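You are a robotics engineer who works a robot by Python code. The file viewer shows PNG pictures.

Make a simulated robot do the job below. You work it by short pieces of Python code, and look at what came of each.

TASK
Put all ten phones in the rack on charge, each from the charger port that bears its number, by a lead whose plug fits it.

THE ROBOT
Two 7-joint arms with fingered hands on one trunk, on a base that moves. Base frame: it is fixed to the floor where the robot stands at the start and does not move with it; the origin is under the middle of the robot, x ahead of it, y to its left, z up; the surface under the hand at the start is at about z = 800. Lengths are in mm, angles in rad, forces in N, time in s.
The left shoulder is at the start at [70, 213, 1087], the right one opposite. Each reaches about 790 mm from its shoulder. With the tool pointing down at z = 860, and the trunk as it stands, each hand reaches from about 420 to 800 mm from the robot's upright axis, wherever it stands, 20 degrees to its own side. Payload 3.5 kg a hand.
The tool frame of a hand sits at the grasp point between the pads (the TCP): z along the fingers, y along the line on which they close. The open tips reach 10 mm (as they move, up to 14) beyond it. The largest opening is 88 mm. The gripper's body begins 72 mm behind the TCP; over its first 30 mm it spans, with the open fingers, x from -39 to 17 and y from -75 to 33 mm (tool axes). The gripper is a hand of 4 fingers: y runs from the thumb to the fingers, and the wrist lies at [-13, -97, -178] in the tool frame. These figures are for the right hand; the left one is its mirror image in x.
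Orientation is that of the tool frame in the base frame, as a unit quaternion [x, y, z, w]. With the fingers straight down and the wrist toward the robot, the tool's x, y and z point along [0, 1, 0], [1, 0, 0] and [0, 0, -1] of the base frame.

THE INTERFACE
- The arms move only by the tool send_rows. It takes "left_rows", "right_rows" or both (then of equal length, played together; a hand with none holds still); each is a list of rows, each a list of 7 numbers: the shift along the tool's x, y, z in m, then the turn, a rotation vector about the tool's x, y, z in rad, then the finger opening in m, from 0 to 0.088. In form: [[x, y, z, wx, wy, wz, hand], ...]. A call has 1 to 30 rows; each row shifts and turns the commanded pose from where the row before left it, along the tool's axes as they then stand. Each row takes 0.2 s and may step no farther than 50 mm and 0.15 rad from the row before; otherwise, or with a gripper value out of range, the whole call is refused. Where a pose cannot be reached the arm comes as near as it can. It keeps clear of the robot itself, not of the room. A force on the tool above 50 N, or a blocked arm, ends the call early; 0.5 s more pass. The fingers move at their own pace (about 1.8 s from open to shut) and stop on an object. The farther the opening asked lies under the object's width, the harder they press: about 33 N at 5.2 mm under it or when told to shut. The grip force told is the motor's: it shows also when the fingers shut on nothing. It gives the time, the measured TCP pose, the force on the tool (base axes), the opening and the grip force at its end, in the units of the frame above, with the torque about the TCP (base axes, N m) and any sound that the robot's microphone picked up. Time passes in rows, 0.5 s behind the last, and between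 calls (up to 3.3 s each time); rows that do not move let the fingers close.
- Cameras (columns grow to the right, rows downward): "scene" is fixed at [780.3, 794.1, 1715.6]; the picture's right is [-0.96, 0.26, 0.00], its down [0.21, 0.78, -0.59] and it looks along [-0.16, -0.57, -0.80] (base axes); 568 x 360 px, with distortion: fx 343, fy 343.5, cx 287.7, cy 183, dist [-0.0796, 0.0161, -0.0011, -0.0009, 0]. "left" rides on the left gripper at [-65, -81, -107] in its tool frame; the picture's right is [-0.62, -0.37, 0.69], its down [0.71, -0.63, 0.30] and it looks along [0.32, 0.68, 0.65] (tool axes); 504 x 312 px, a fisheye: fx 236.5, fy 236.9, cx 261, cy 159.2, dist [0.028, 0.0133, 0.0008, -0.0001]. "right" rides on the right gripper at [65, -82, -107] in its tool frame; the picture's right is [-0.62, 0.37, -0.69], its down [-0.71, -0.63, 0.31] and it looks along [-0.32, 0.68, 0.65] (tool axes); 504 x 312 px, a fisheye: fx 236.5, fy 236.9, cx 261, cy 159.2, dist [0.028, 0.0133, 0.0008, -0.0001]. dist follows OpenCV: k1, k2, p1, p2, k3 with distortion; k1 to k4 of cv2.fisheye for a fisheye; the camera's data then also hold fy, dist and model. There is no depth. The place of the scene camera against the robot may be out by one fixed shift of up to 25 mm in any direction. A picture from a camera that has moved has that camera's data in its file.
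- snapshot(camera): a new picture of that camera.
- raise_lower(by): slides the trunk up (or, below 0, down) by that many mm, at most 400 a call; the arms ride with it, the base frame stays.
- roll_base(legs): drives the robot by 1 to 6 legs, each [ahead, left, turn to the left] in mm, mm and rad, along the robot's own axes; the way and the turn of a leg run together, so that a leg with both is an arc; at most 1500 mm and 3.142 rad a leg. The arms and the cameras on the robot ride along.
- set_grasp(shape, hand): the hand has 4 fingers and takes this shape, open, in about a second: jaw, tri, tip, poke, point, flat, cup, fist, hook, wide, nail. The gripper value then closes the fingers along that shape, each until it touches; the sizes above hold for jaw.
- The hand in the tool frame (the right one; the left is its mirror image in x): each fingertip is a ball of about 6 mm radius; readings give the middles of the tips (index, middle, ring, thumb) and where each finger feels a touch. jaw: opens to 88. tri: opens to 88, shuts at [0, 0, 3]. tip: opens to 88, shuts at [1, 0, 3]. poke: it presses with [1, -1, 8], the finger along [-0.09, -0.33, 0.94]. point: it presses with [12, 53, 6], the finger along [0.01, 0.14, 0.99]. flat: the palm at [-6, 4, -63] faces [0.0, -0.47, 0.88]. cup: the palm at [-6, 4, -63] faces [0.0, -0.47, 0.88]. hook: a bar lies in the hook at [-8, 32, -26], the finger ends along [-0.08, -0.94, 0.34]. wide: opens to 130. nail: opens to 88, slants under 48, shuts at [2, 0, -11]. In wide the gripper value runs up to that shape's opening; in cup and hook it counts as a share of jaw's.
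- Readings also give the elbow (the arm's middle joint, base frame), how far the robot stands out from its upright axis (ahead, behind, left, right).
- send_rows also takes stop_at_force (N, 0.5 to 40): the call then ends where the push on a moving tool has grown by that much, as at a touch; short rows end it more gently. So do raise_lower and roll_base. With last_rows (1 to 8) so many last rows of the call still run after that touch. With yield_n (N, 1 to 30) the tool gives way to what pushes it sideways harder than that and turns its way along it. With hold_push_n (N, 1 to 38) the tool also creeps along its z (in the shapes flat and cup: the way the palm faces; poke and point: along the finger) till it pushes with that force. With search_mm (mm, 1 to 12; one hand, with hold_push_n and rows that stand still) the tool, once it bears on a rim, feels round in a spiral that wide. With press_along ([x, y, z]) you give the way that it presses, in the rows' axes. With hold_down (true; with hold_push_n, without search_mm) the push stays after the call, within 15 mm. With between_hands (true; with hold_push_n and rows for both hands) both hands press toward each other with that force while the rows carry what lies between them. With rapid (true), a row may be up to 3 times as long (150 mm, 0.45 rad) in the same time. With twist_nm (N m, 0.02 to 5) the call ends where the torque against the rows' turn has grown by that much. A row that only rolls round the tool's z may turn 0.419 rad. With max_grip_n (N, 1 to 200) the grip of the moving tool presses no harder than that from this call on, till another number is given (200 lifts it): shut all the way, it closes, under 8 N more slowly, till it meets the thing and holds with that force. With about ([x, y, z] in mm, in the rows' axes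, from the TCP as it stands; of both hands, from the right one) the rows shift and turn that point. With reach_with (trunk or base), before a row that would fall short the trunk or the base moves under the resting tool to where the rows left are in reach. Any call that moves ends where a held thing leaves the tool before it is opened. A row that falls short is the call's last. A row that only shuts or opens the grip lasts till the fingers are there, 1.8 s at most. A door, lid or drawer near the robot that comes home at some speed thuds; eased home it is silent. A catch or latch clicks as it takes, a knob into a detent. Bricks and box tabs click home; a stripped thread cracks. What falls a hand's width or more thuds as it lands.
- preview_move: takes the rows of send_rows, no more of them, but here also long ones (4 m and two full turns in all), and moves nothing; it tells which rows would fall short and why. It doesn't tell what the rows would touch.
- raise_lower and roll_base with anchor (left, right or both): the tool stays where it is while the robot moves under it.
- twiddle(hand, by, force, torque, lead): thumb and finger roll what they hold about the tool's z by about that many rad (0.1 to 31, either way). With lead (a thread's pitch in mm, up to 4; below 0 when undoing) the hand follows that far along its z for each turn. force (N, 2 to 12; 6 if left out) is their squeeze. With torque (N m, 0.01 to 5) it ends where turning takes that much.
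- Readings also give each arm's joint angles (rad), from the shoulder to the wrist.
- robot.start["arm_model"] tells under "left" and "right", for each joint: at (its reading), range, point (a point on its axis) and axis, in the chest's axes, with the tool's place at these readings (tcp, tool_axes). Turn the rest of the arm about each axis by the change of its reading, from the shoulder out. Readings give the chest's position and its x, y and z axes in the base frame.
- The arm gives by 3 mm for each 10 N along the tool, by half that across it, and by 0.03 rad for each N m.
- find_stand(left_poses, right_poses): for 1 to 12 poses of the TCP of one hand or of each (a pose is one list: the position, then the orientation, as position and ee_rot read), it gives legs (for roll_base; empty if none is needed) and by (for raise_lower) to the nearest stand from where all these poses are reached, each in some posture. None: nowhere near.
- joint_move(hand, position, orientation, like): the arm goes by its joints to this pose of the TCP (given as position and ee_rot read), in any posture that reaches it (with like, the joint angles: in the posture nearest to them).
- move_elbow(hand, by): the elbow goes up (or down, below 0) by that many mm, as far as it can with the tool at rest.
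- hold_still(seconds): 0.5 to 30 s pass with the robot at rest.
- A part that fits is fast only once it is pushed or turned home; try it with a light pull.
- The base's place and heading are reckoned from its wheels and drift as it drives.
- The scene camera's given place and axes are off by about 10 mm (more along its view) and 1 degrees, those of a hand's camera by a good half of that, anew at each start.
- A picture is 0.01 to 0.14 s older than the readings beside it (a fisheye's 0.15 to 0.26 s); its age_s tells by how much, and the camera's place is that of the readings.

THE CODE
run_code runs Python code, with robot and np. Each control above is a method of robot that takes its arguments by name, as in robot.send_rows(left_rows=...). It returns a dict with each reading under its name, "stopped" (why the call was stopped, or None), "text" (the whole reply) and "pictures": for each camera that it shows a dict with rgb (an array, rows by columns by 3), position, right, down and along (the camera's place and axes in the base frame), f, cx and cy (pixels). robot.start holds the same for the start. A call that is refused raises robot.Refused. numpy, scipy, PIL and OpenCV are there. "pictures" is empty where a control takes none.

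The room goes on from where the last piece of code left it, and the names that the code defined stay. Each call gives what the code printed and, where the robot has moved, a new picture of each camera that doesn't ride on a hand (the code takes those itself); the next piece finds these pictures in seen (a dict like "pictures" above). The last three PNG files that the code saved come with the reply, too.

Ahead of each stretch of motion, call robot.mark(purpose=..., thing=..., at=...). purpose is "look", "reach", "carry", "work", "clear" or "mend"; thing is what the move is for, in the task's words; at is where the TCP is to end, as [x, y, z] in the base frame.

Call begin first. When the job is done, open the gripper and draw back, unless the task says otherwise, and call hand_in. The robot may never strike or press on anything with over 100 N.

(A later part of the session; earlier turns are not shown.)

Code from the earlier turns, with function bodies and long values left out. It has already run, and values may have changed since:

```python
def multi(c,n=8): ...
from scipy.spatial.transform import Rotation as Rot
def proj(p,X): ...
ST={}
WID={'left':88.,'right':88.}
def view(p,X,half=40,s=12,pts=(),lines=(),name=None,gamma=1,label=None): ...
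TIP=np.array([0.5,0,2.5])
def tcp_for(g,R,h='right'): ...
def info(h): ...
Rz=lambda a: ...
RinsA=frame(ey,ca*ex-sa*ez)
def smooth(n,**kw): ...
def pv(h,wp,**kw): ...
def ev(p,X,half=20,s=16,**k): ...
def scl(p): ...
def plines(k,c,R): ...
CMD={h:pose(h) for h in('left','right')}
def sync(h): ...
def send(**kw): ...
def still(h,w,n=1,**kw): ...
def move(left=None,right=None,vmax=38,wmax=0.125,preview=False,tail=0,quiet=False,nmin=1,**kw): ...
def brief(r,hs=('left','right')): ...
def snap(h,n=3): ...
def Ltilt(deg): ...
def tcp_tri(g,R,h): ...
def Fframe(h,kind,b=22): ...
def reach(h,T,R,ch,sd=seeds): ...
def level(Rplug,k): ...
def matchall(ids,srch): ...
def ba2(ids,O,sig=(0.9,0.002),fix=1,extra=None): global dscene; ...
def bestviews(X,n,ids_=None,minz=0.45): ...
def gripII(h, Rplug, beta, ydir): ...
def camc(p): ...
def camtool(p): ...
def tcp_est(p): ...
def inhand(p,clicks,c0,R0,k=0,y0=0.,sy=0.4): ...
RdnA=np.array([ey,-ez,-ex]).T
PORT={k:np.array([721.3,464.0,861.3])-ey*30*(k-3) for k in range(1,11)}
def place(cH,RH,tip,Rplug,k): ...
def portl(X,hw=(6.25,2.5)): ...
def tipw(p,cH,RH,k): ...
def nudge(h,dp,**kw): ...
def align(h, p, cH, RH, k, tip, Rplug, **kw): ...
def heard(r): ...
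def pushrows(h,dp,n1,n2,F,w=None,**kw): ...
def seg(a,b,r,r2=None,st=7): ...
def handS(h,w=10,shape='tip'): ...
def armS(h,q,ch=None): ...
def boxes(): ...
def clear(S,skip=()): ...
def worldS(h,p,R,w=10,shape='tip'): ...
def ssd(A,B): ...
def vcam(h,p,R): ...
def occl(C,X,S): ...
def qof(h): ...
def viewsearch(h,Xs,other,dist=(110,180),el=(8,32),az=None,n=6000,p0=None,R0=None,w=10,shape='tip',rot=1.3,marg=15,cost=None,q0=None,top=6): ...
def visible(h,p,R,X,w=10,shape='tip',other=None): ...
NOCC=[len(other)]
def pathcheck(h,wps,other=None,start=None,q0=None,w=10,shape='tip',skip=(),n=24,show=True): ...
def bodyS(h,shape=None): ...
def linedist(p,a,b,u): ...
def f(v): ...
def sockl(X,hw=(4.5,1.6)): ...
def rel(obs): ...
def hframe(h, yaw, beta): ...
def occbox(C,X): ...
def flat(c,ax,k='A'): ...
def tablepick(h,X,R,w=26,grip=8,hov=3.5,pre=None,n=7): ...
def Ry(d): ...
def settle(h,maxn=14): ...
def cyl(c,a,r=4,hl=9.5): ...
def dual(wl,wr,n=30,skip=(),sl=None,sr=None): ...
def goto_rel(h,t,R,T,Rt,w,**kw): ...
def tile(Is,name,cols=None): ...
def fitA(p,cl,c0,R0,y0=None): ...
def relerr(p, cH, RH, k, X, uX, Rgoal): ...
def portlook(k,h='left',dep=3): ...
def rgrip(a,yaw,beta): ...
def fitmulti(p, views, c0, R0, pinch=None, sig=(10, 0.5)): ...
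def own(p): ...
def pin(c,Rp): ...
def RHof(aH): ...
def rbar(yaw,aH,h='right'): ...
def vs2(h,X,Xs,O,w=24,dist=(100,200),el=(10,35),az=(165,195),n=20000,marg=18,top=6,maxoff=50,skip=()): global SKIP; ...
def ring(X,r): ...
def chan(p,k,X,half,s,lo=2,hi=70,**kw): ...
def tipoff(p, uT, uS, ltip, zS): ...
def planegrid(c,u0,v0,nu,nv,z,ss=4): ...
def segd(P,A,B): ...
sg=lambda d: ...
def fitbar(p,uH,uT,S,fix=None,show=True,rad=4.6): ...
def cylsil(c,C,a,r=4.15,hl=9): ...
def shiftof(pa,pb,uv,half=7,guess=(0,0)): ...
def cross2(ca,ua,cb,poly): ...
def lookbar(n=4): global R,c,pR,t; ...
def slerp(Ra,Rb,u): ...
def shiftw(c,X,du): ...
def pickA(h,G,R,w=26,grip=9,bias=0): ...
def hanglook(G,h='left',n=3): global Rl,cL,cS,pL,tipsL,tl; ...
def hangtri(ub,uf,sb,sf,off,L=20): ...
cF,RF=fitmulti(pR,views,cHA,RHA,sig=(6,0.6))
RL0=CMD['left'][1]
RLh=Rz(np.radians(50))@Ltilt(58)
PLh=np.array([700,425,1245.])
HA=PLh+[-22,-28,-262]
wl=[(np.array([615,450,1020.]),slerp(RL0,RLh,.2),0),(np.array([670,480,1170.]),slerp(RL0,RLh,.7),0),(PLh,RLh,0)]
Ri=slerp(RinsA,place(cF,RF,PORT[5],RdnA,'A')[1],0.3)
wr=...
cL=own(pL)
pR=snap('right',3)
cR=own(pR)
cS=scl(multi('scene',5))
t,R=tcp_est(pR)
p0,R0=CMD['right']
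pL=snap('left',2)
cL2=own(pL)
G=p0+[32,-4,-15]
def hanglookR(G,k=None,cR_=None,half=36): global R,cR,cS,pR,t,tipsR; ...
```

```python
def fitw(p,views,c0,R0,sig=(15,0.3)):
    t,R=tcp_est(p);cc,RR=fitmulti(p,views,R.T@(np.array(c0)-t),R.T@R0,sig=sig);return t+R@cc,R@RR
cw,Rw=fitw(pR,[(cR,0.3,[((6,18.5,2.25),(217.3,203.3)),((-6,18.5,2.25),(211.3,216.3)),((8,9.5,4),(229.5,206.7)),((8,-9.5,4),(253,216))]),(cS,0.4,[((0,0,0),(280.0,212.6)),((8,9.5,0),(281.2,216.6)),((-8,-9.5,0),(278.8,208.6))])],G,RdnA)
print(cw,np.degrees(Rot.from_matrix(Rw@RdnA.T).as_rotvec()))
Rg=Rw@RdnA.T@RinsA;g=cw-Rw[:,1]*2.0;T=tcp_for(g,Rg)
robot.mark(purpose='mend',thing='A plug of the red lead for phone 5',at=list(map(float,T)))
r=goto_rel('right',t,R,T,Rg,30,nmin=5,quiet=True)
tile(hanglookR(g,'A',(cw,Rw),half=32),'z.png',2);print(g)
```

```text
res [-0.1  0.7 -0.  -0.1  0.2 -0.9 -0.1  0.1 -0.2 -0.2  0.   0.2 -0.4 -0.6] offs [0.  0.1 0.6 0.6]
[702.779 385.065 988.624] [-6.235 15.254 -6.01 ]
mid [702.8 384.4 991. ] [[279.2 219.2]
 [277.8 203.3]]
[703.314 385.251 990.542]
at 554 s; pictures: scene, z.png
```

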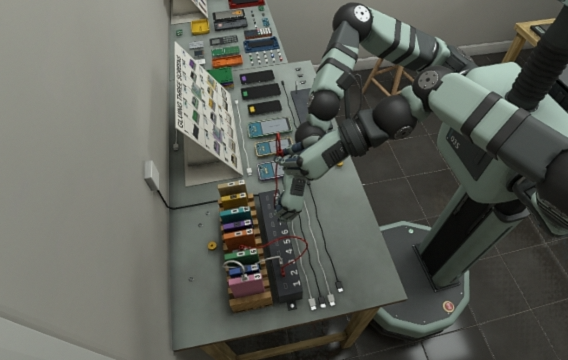

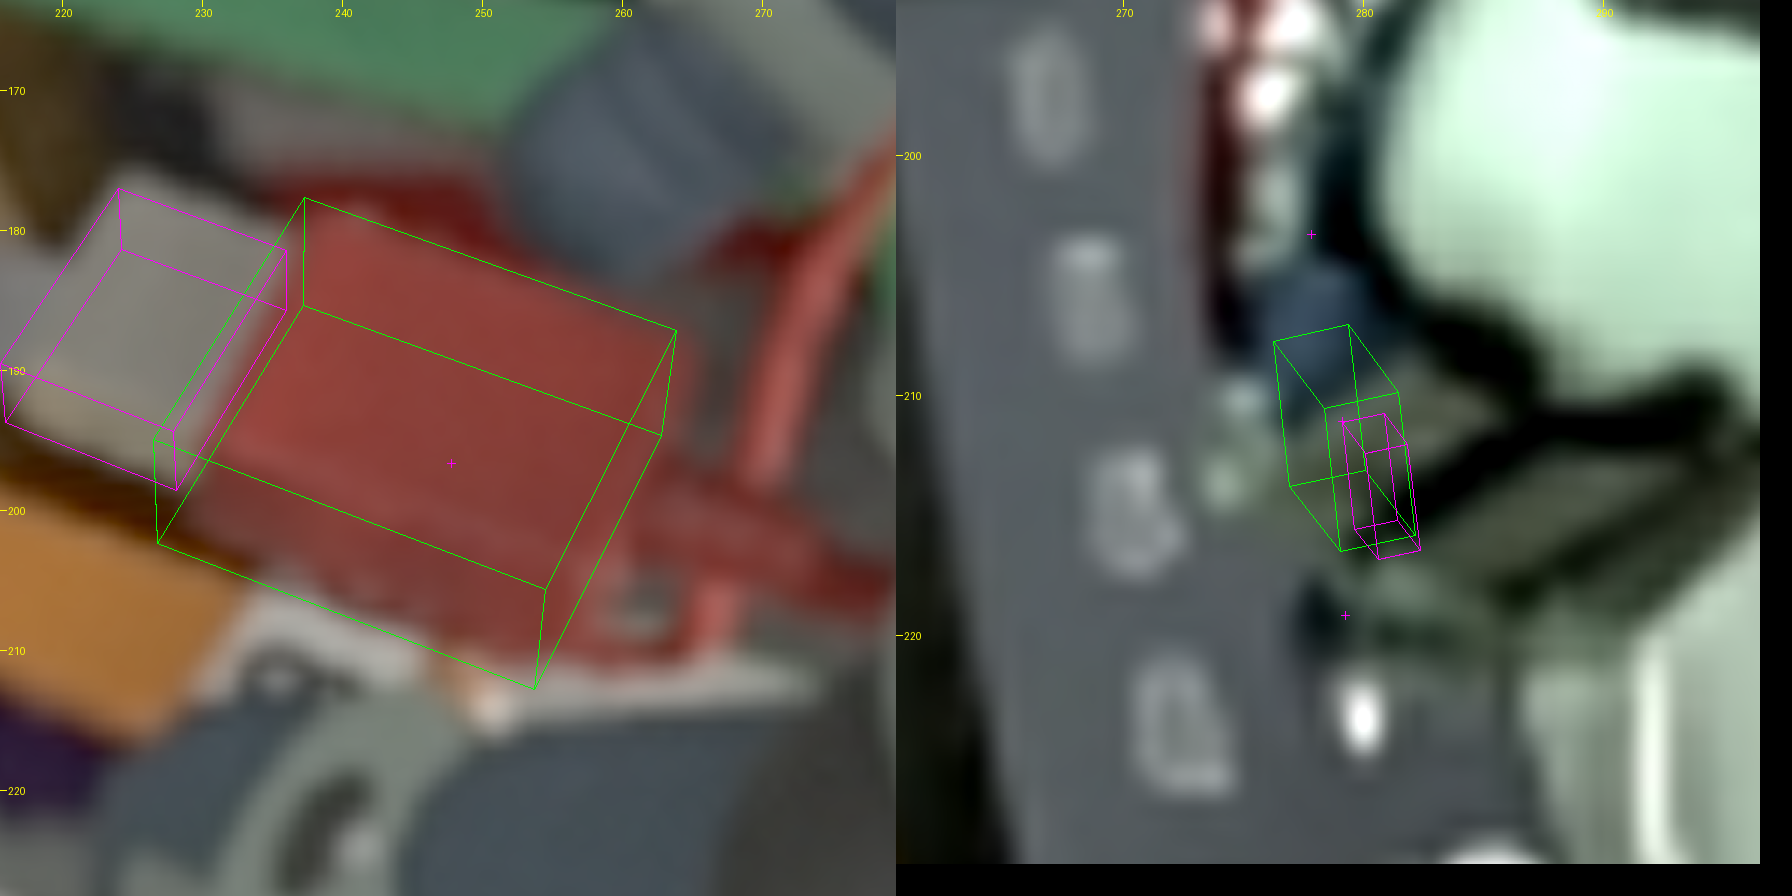

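```python
r=still('right',0,1,max_grip_n=9);brief(r,['right']);info('right')
pR=snap('right',4);cR=own(pR)
tile([ev(cR,(240,195),30,16,lines=plines('A',cw,Rw)),view(cR,(240,195),30,16,gamma=0.6)],'z.png',2)
```

```text
t 555.3 stopped=None
 right p=[701.8, 384.1, 993.6] F=[-0.13, 0.01, -0.09] w=10.8 g=9.2 q=[ 2.07  0.34  1.    1.65  0.53 -0.02 -1.81]
   touch [[0.3, 8.1, 3.1], None, None, [0.2, -8.2, 3.8]]
  tips [[1.6, 11.1, 3.0], [0.5, -12.9, 2.2]] mid [702.1 382.8 991. ] touch [[0.3, 8.1, 3.1], None, None, [0.2, -8.2, 3.8]]
at 555 s; pictures: scene, z.png
```

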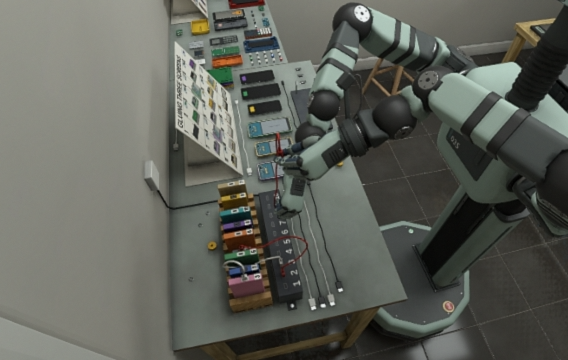

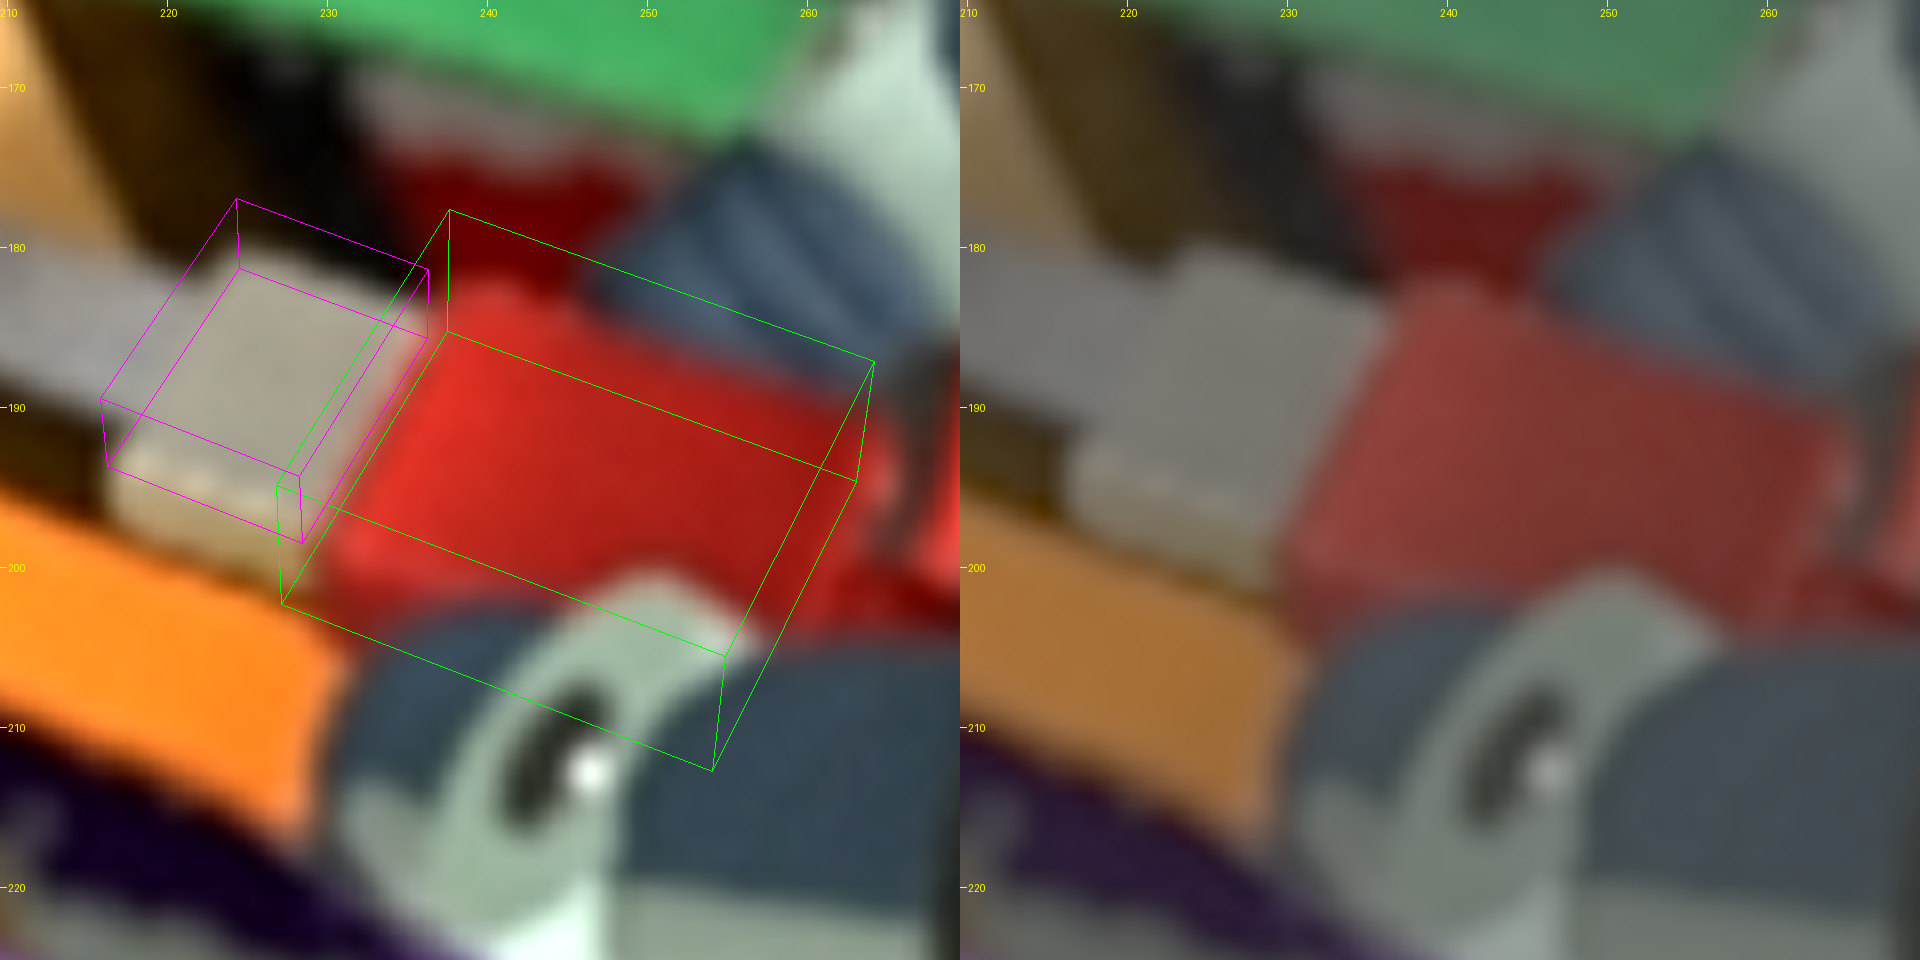

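```python
def fitheld(p,cl,c0,R0,y0=None,sig=(8,0.3),extra=[]):
    if y0 is None:
        tc=ST[p['hand']+'_touch'];y0=0.25*(tc[0][1]+tc[3][1])-0.2
    def pin(c,Rp): return np.r_[(c[1]-y0)/0.5,Rp[[0,2],0]/0.12]
    cc,RR=fitmulti(p,[(own(p),0.2,cl)]+extra,c0,R0,pin,sig)
    print('c',cc.round(1),'rot vs guess',np.degrees(Rot.from_matrix(R0.T@RR).as_rotvec()).round(1),'pinch in plug',(RR.T@(TIP*[1 if p['hand']=='right' else -1,1,1]-cc)).round(1));return cc,RR
RHA=RinsA.T@RdnA;cHA=TIP+RHA[:,1]*2
cHA,RHA=fitheld(pR,[((6,18.5,2.25),(224,179.3)),((-6,18.5,2.25),(216.5,192.3)),((-6,18.5,-2.25),(216.5,196.8)),((8,9.5,4),(238.3,181.3)),((-8,9.5,4),(228.8,198.8)),((8,-9.5,4),(265,190.3))],cHA,RHA)
TA,RA_=place(cHA,RHA,PORT[5]+[0,0,4],RdnA,'A')
wr=[(TA+[-6,-4,45],RA_,0),(TA,RA_,0)]
Tq=pathcheck('right',wr,w=11,skip=('charger',))
O=worldS('right',TA,RA_,11);NOCC[0]=len(O);O=np.vstack([O,armS('right',Tq[-1,:7])])
X=PORT[5]+[0,0,3]
for yaw,tilt in ((50,58),(30,58),(10,58),(0,45),(-15,45),(30,40)):
  for P in ([740,450,1040],[780,420,1040],[760,400,1020]):
    RLx=Rz(np.radians(yaw))@Ltilt(tilt);P=np.array(P,float);v=visible('left',P,RLx,X,5,'tip',O);C=vcam('left',P,RLx)['position'];SLx=worldS('left',P,RLx,5)
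    print(yaw,tilt,P,'vis %.0f'%v[0],v[1].round(),'cam',(C-X).round(),'clr %.0f %.0f'%(ssd(SLx,O),clear(SLx)[0]))
```

```text
res [ 0.2  0.3  0.2  0.4 -0.1 -0.1 -0.3 -0.7 -0.1 -0.2  0.   0.3] offs [-0.  0.]
c [-0.1 -0.3  4.2] rot vs guess [5.7 1.1 3.9] pinch in plug [ 0.2 -0.6  1.7]
right rows 4 hand (np.float64(30.9), 'A3', np.float64(1.0)) arm (np.float64(112.7), 'teal') other 999 ikerr 0.0 margin 0.62 [ 1.68  0.4   0.84  1.66 -0.16  0.4  -2.38]
50 58 [ 740.  450. 1040.] vis -20 [270. 324.] cam [-82.  26. 291.] clr 89 67
50 58 [ 780.  420. 1040.] vis -37 [231. 341.] cam [-42.  -4. 291.] clr 99 61
50 58 [ 760.  400. 1020.] vis -10 [225. 314.] cam [-62. -24. 271.] clr 68 54
30 58 [ 740.  450. 1040.] vis -9 [279. 313.] cam [-83.  62. 291.] clr 88 67
30 58 [ 780.  420. 1040.] vis -38 [250. 342.] cam [-43.  32. 291.] clr 105 60
30 58 [ 760.  400. 1020.] vis -15 [237. 319.] cam [-63.  12. 271.] clr 76 46
10 58 [ 740.  450. 1040.] vis 0 [284. 301.] cam [-71.  97. 291.] clr 88 67
10 58 [ 780.  420. 1040.] vis -33 [269. 337.] cam [-31.  67. 291.] clr 109 55
10 58 [ 760.  400. 1020.] vis -16 [250. 320.] cam [-51.  47. 271.] clr 80 43
0 45 [ 740.  450. 1040.] vis -1 [313. 280.] cam [-62.  84. 302.] clr 88 67
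0 45 [ 780.  420. 1040.] vis -14 [307. 318.] cam [-22.  54. 302.] clr 109 68
0 45 [ 760.  400. 1020.] vis -4 [286. 308.] cam [-42.  34. 282.] clr 83 52
-15 45 [ 740.  450. 1040.] vis -1 [311. 271.] cam [-50. 104. 302.] clr 88 67
-15 45 [ 780.  420. 1040.] vis -4 [316. 308.] cam [-10.  74. 302.] clr 109 68
-15 45 [ 760.  400. 1020.] vis 0 [294. 304.] cam [-30.  54. 282.] clr 83 53
30 40 [ 740.  450. 1040.] vis -2 [321. 294.] cam [-65.  28. 305.] clr 87 66
30 40 [ 780.  420. 1040.] vis -21 [295. 325.] cam [-25.  -2. 305.] clr 110 69
30 40 [ 760.  400. 1020.] vis -2 [278. 306.] cam [-45. -22. 285.] clr 84 54
at 555 s; pictures: none, as the robot has not moved
```

```python
PL1=np.array([765,425,1075.]);wl=[(PL1,RLh,0)]
dual(wl,wr,skip=('charger',))
robot.mark(purpose='carry',thing='A plug of the red lead to port 5',at=list(map(float,TA)))
r=smooth(12,left=wl,right=wr)
def alook(k,n=6,cH=None,RH=None,h='right',name='z.png',extra=[]):
    global pR,cR,t,R
    pR=snap(h,n);cR=own(pR);t,R=tcp_est(pR);cH=cHA if cH is None else cH;RH=RHA if RH is None else RH
    tw=t+R@(cH+RH[:,1]*18.5);print('tip-port',(tw-PORT[k]).round(1),'rot',np.degrees(Rot.from_matrix(R@RH@RdnA.T).as_rotvec()).round(1))
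    X=PORT[k]+[0,0,7]
    tile([ev(cR,X,24,20,lines=[portl(PORT[k])]+plines('A',t+R@cH,R@RH)),chan(cR,(.3,.6,.1),X,24,20,lo=1,hi=85)]+extra,name,2)
alook(5)
```

```text
mutual 101 at 0; dist [255. 246. 238. 229. 221. 213. 205. 197. 195. 195. 196.]
  left clear 98.3 ('green', 1.0) ikerr 0.0 margin 0.25 [2.1  0.22 1.02 1.69 0.92 0.66 1.05]
  right clear 30.9 ('A3', 1.0) ikerr 0.0 margin 0.62 [ 1.68  0.4   0.84  1.66 -0.16  0.4  -2.38]
t 558.3 stopped=None
 left p=[766.6, 425.7, 1073.8] F=[-0.2, 0.8, -0.4] w=3.5 g=4.1 q=[2.12 0.21 1.   1.7  0.92 0.66 1.06]
   touch [[-0.3, 3.6, 2.3], None, None, [0.5, -4.2, 1.7]]
 right p=[715.7, 404.3, 887.0] F=[0.3, -0.1, -0.4] w=11.0 g=8.7 q=[ 1.69  0.4   0.83  1.68 -0.17  0.41 -2.37]
   touch [[0.2, 8.1, 2.4], None, None, [0.7, -7.6, 2.7]]
  err left [ 1.6  0.7 -1.2] [ 0.2 -0.2 -0.1]
  err right [-0.2  0.6  0.7] [ 0.2  0.1 -0.3]
tip-port [0.3 0.6 4.6] rot [ 0.2  0.2 -0.2]
at 558 s; pictures: scene, z.png
```

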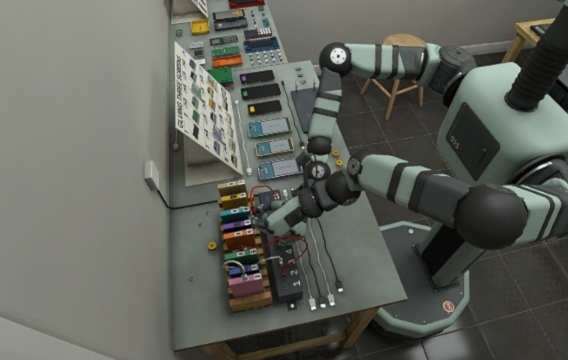

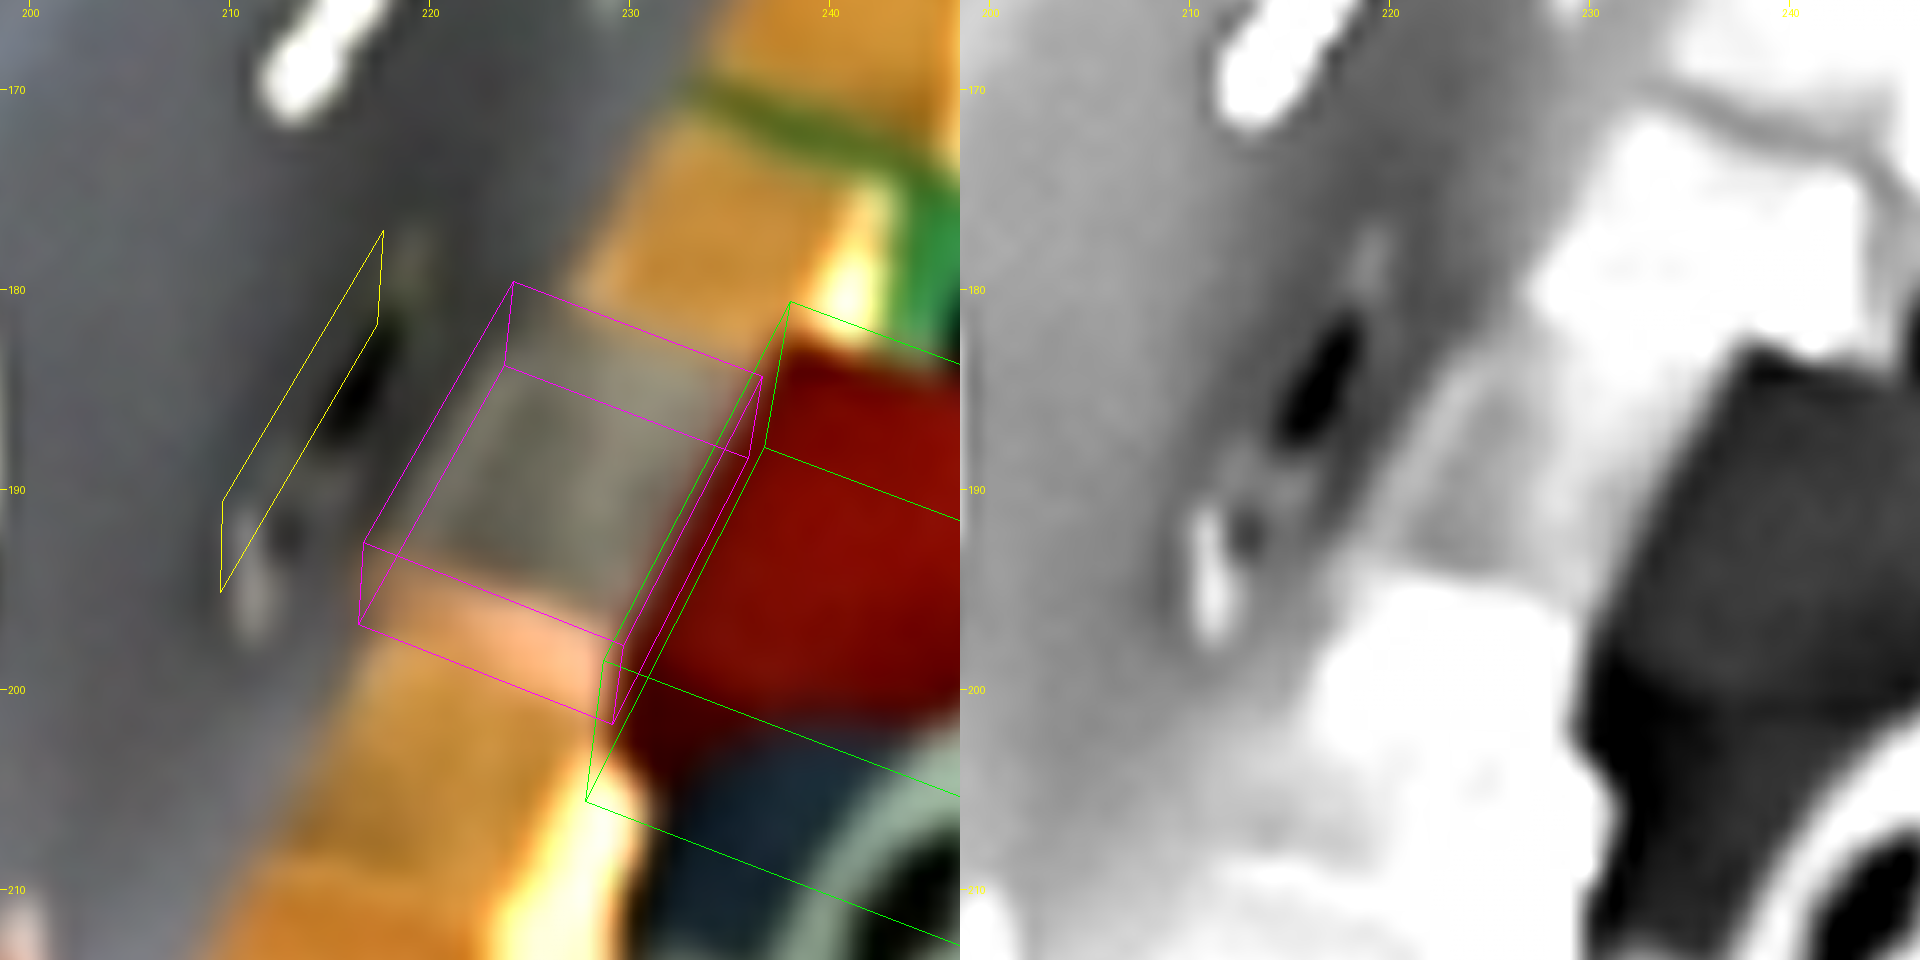

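```python
robot.mark(purpose='work',thing='A plug into port 5',at=list(map(float,TA-[0,0,13])))
r=nudge('right',[-0.5,-0.3,-1.5],nmin=1,quiet=True)
r=nudge('right',[0,0,-9],nmin=6,tail=2,stop_at_force=4);info('right')
alook(5,4)
```

```text
t 560.6 stopped=stopped in row 6 (right hand): the force on the tool changed by as much as was asked; the commanded pose now lies on the row's line, as far along as the tool got
 right p=[716.3, 404.3, 879.7] F=[0.6, -0.8, 1.3] w=11.0 g=8.9 q=[ 1.67  0.39  0.82  1.66 -0.19  0.41 -2.38]
   touch [[-0.2, 8.0, 3.6], None, None, [0.4, -8.3, 3.4]]
  err right [0.9 0.9 3.9] [ 0.3 -0.1 -0.2]
  tips [[-0.8, 11.1, 3.5], [-0.9, -12.2, 1.4]] mid [718.7 403.8 878.8] touch [[-0.2, 8.0, 3.6], None, None, [0.4, -8.3, 3.4]]
tip-port [ 0.3  0.8 -2.6] rot [ 0.3 -0.  -0.2]
at 561 s; pictures: scene, z.png
```

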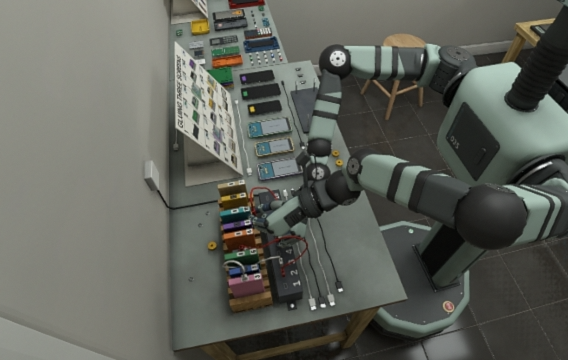

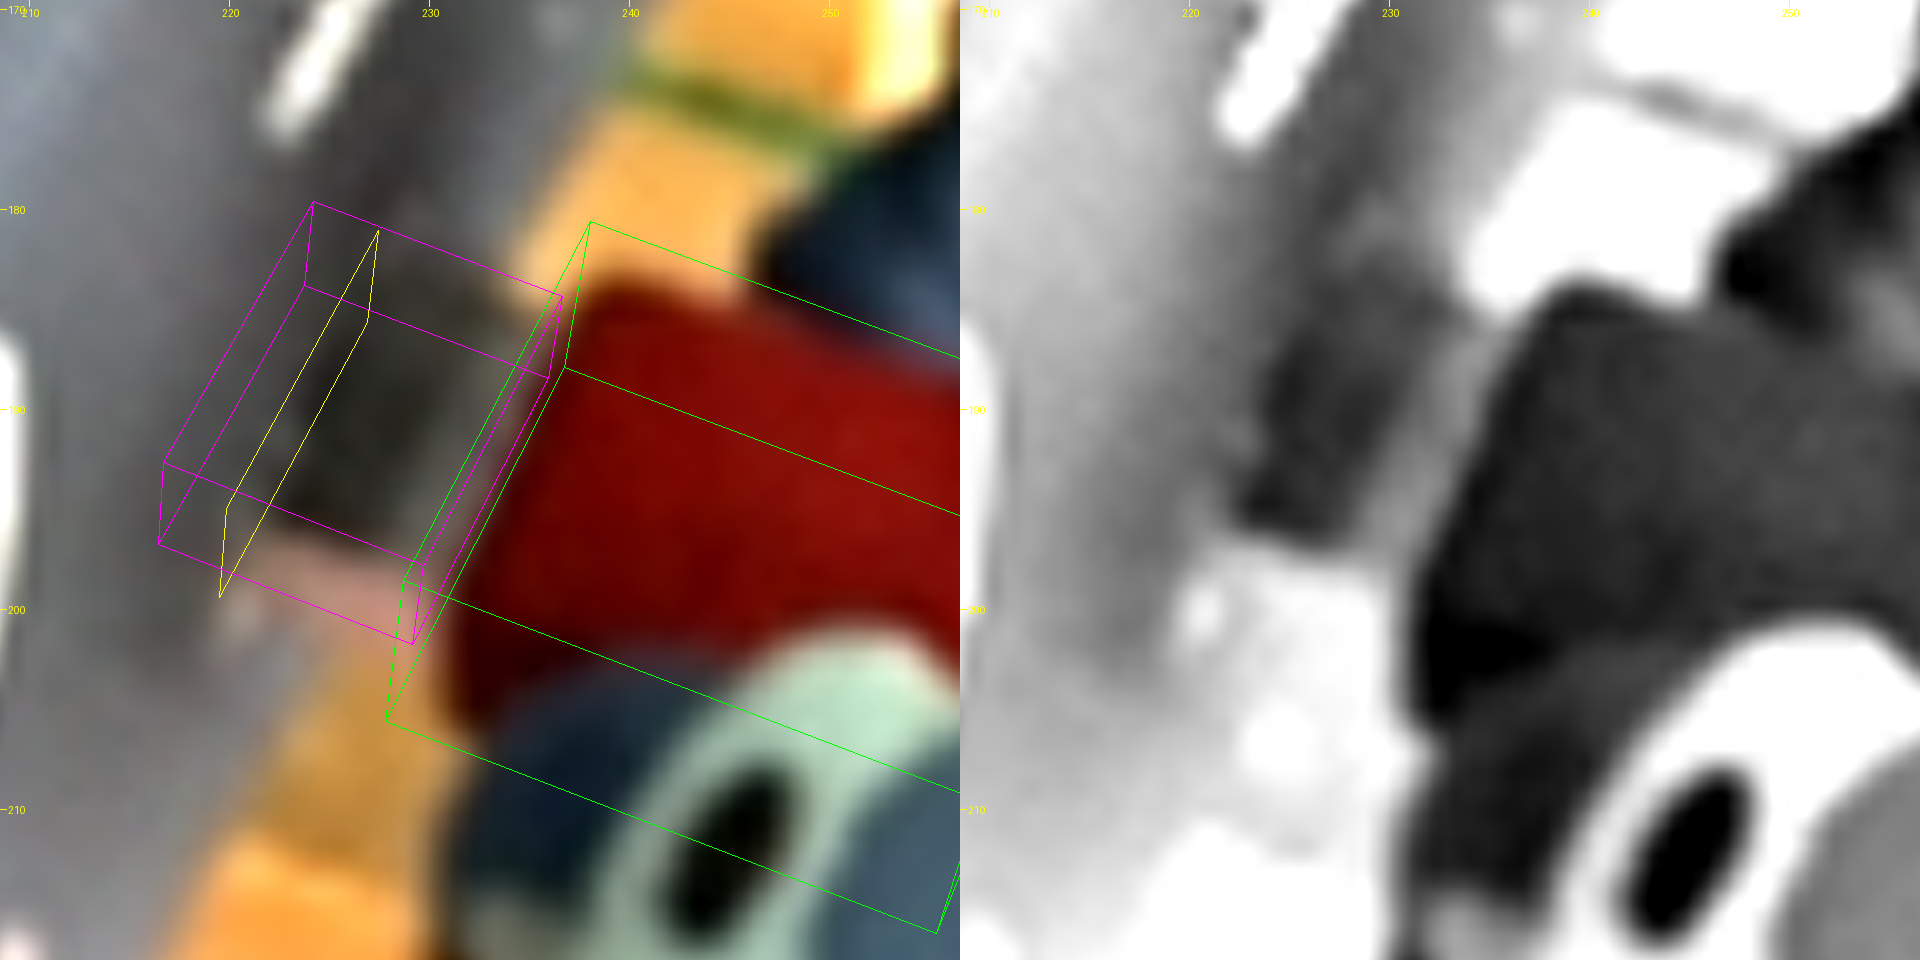

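```python
r=nudge('right',[-1.2,-0.4,-13],nmin=6,tail=2,max_grip_n=21);info('right')
alook(5,2)
```

```text
t 562.2 stopped=None
 right p=[713.5, 407.0, 873.0] F=[-0.81, 1.73, 10.77] w=8.4 g=21.1 q=[ 1.65  0.38  0.81  1.65 -0.22  0.42 -2.4 ]
   touch [[0.1, 8.5, 3.4], None, None, [-6.3, -5.8, 0.7]]
  err right [-1.6  3.1  6.3] [ 0.7 -0.4 -0.1]
  tips [[1.5, 10.9, 3.5], [-7.4, -9.0, 1.4]] mid [717.3 407.8 873.9] touch [[0.1, 8.5, 3.4], None, None, [-6.3, -5.8, 0.7]]
tip-port [-1.4  3.3 -9.4] rot [ 0.9 -0.5 -0.3]
at 562 s; pictures: scene, z.png
```

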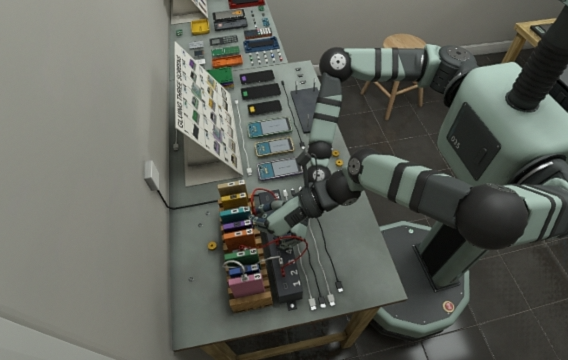

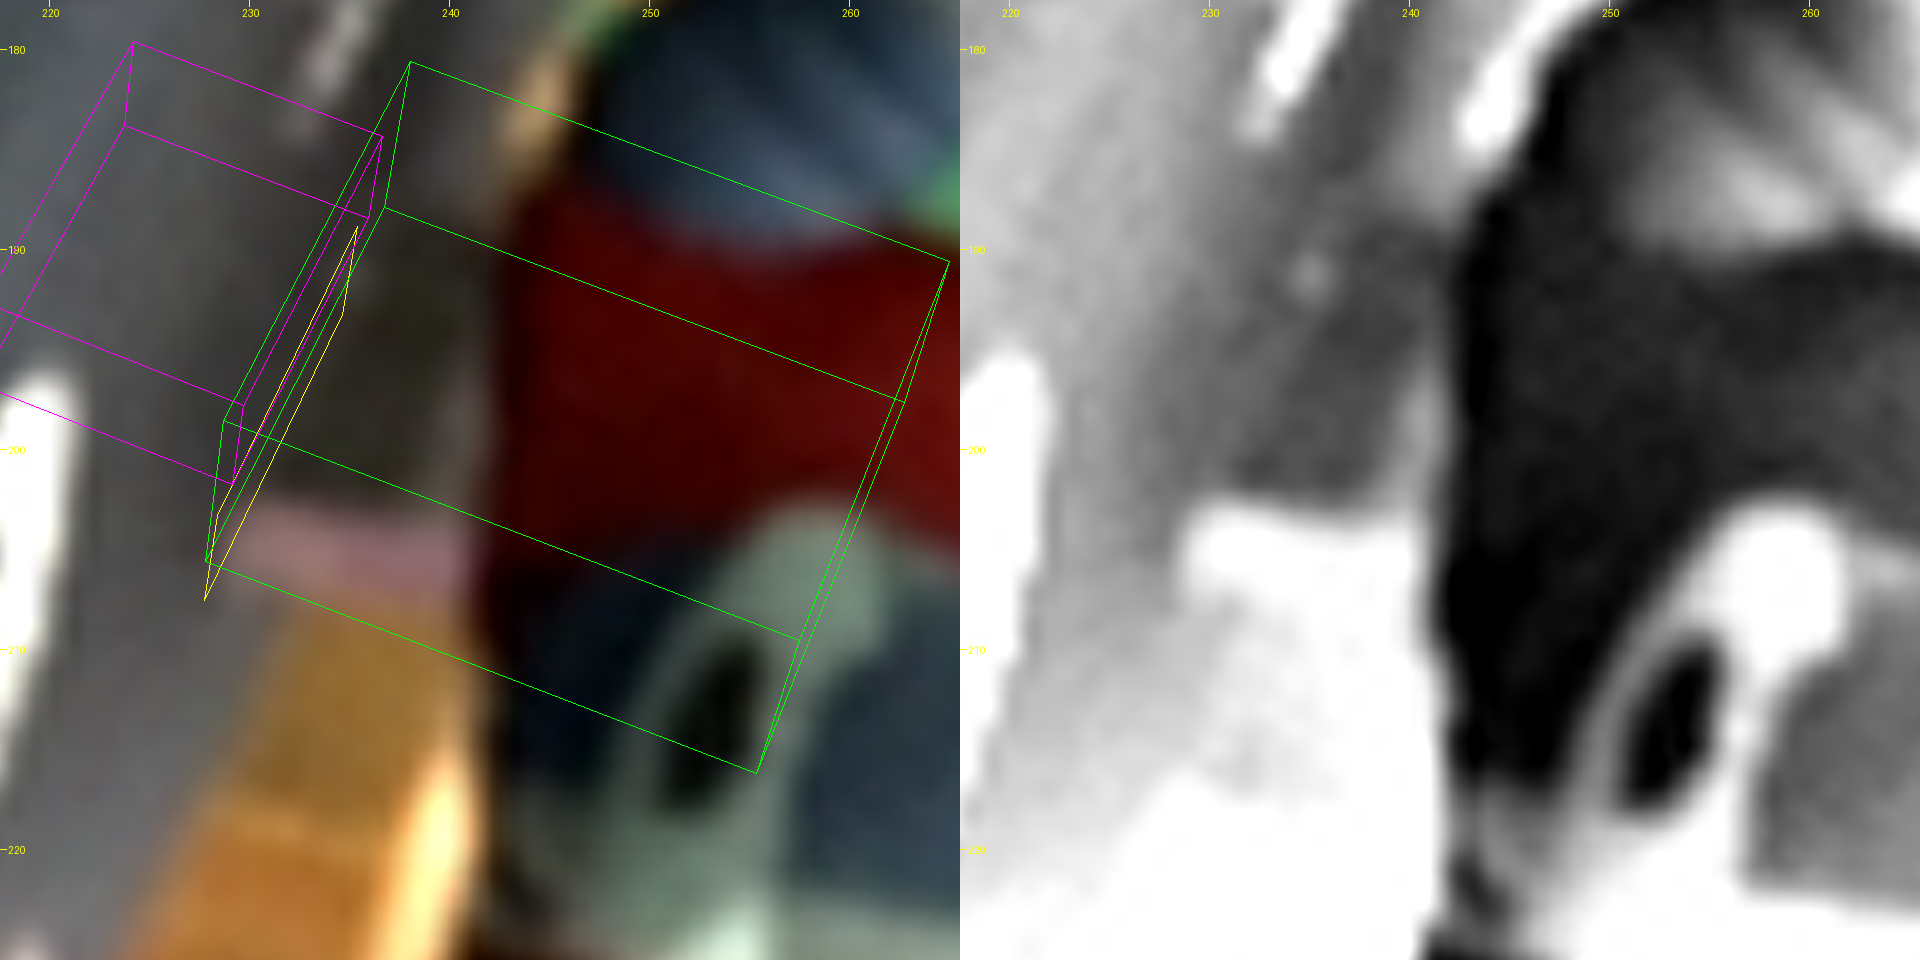

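```python
robot.mark(purpose='mend',thing='A plug in port 5',at=list(map(float,TA-[0,0,8])))
r=nudge('right',[0.8,-0.3,9.5],nmin=3,tail=3,max_grip_n=7);info('right')
alook(5,3)
```

```text
t 563.9 stopped=None
 right p=[714.6, 404.3, 877.6] F=[-0.74, 0.6, 2.67] w=9.8 g=7.7 q=[ 1.67  0.39  0.81  1.66 -0.2   0.41 -2.38]
   touch [[0.5, 8.0, 2.6], None, None, [-1.9, -7.9, 2.9]]
  err right [-1.3  0.7  1.4] [ 0.1 -0.   0.1]
  tips [[0.4, 11.1, 3.8], [-2.3, -12.4, 2.2]] mid [717.5 403.7 876.4] touch [[0.5, 8.0, 2.6], None, None, [-1.9, -7.9, 2.9]]
tip-port [-1.2  0.5 -5.1] rot [ 0.5 -0.  -0.2]
at 564 s; pictures: scene, z.png
```

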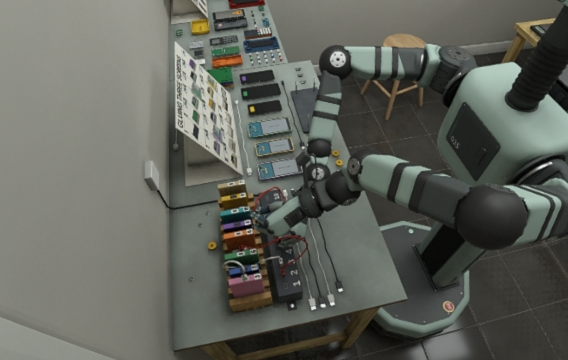

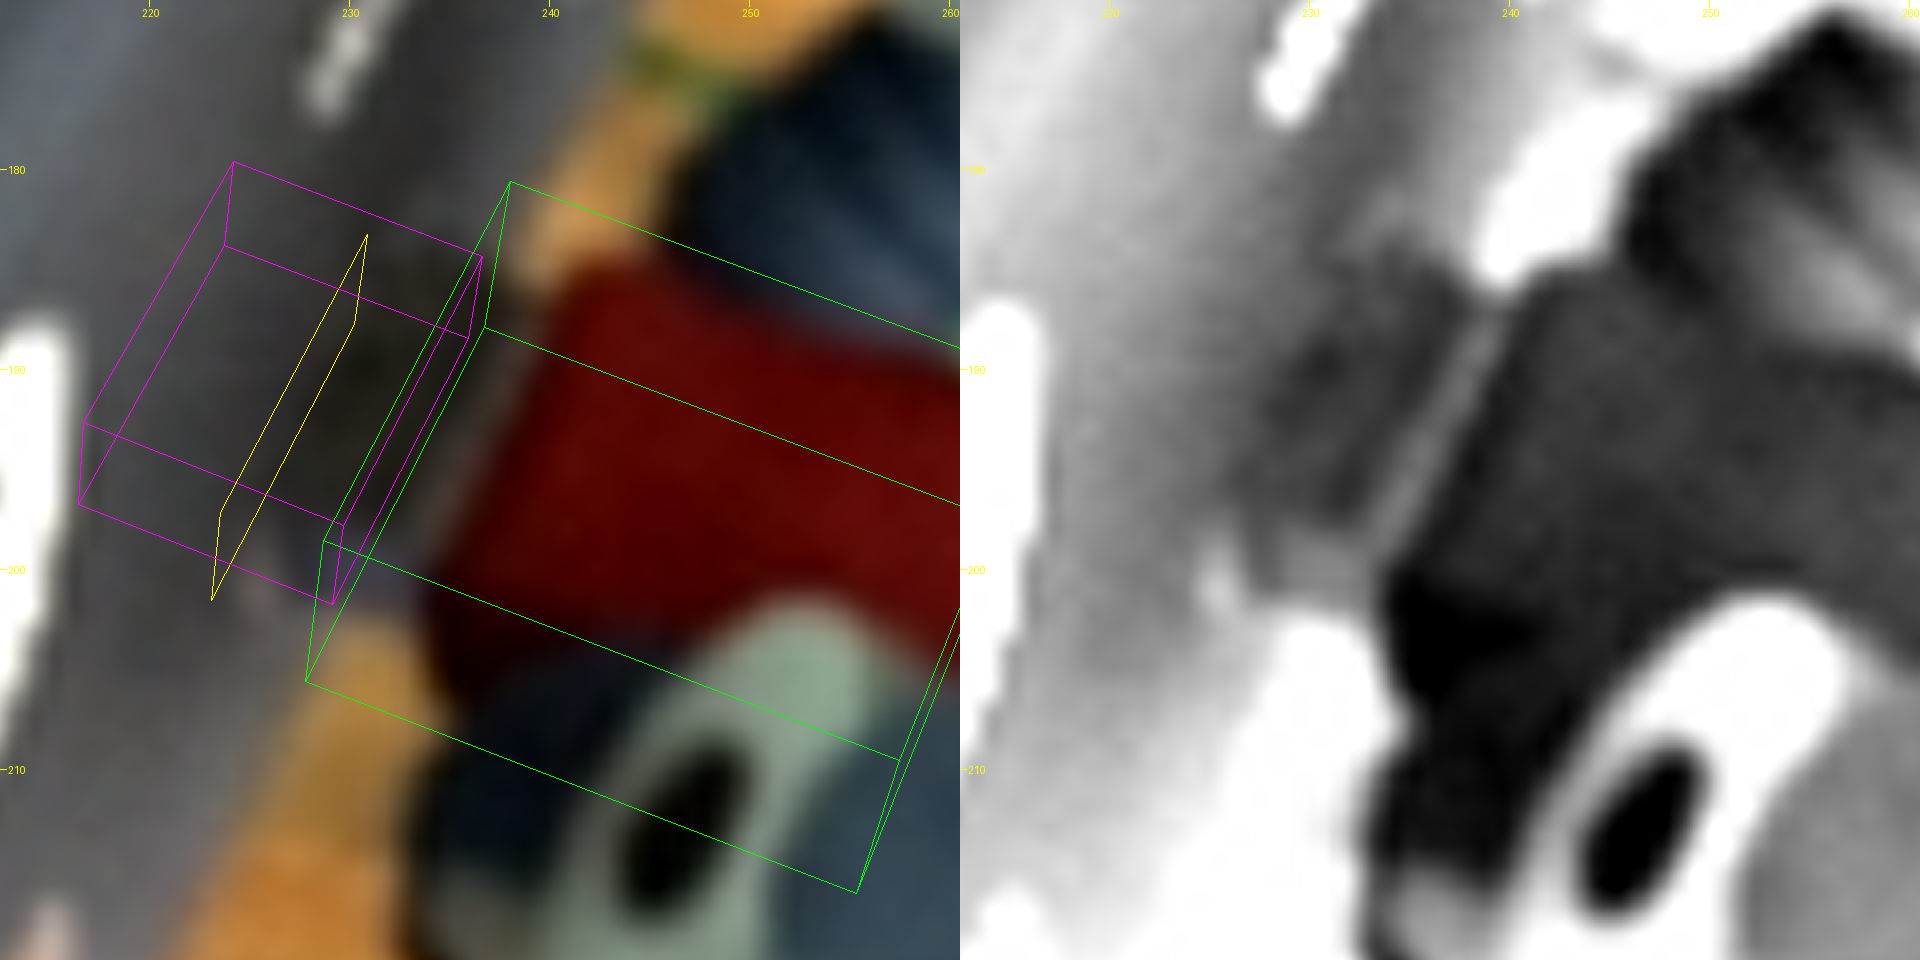

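```python
robot.mark(purpose='work',thing='A plug into port 5',at=list(map(float,TA-[0,0,0])))
p0,R0=CMD['right']
r=move(right=[(p0+[0,0,2],R0,19),(p0+[0.5,0,5],R0,20)],nmin=2,quiet=True)
r=move(right=(p0+[1.5,0.3,17.5],R0,19),nmin=2,quiet=True)
r=still('right',0,1,max_grip_n=6);brief(r,['right']);info('right')
alook(5,3)
```

```text
t 567.6 stopped=None
 right p=[715.4, 405.3, 893.5] F=[-0.07, -0.08, 0.91] w=8.2 g=2.5 q=[ 1.71  0.39  0.82  1.69 -0.17  0.41 -2.35]
   touch [[3.2, 5.5, 5.5], None, None, [2.9, -7.7, 5.3]]
  tips [[0.8, 7.9, 2.1], [0.5, -10.5, 2.3]] mid [716.7 404.1 891.5] touch [[3.2, 5.5, 5.5], None, None, [2.9, -7.7, 5.3]]
tip-port [-0.3  1.7 11.8] rot [ 0.5 -0.  -0.2]
at 568 s; pictures: scene, z.png
```

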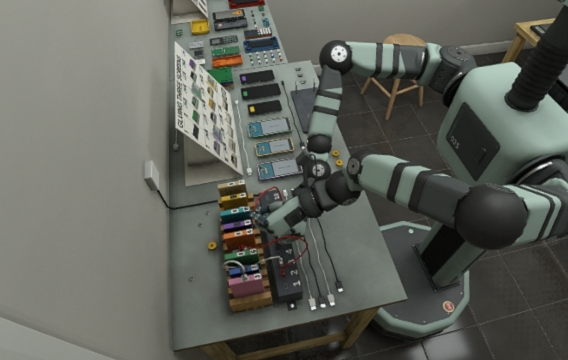

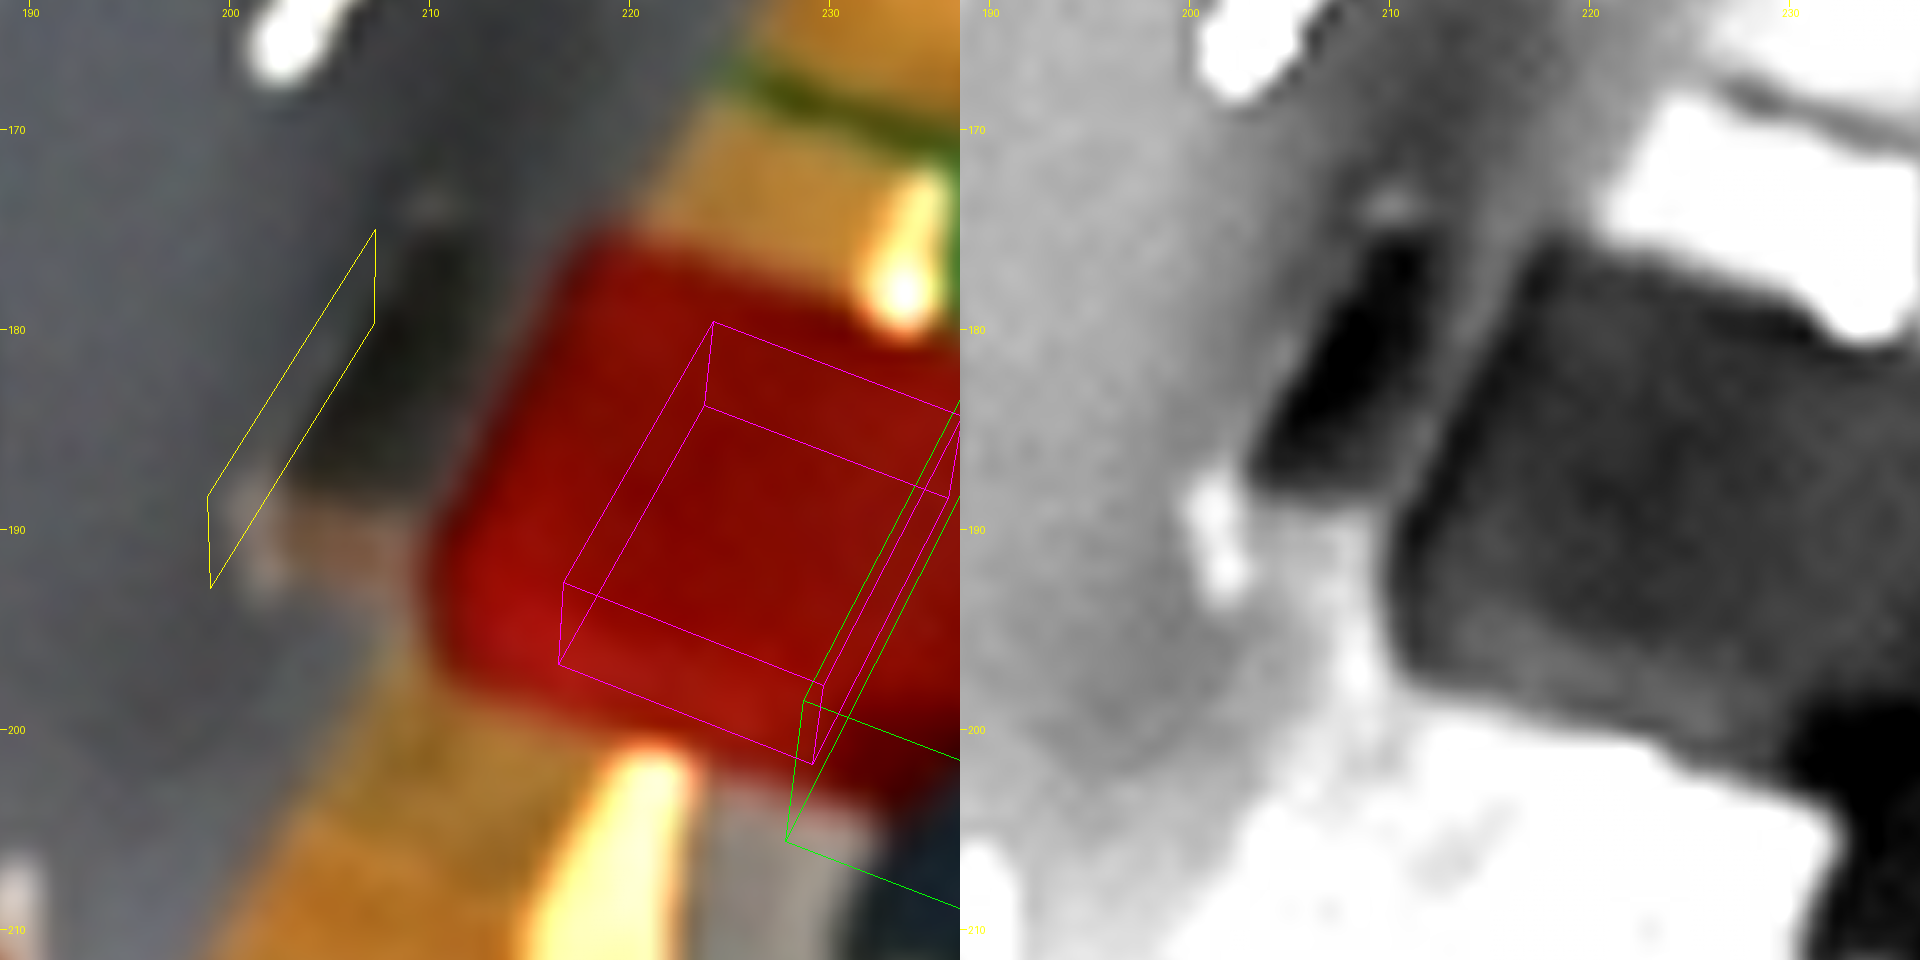

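```python
def rowsof(h,dps,w):
    R=CMD[h][1];return [[*map(float,R.T@np.array(d,float)/1000),0,0,0,w/1000] for d in dps]
def steps(h,dps,w=None,**kw):
    r=send(**{h+'_rows':rowsof(h,dps,WID[h] if w is None else w)},**kw);brief(r,[h]);info(h);return r
r=steps('right',[[0.8,-0.8,1.8],[0,0,0],[0,0,0]]+[[0,0,-2]]+[[0,-0.55,-2.5]]*6+[[0,0,0]]*2,0,max_grip_n=8)
alook(5,2)
```

```text
t 570.1 stopped=None
 right p=[718.0, 403.4, 887.3] F=[-0.5, 2.05, 12.03] w=2.6 g=8.3 q=[ 1.69  0.39  0.8   1.66 -0.21  0.4  -2.37]
   touch [[2.1, 5.1, 4.8], None, None, [0.1, -3.2, 3.3]]
 heard: snap
  tips [[1.2, 7.0, 3.8], [-1.7, -7.1, 2.2]] mid [720.5 403.4 885.7] touch [[2.1, 5.1, 4.8], None, None, [0.1, -3.2, 3.3]]
tip-port [2.4 0.2 4.2] rot [ 1.  -0.6 -0.2]
at 570 s; pictures: scene, z.png
```

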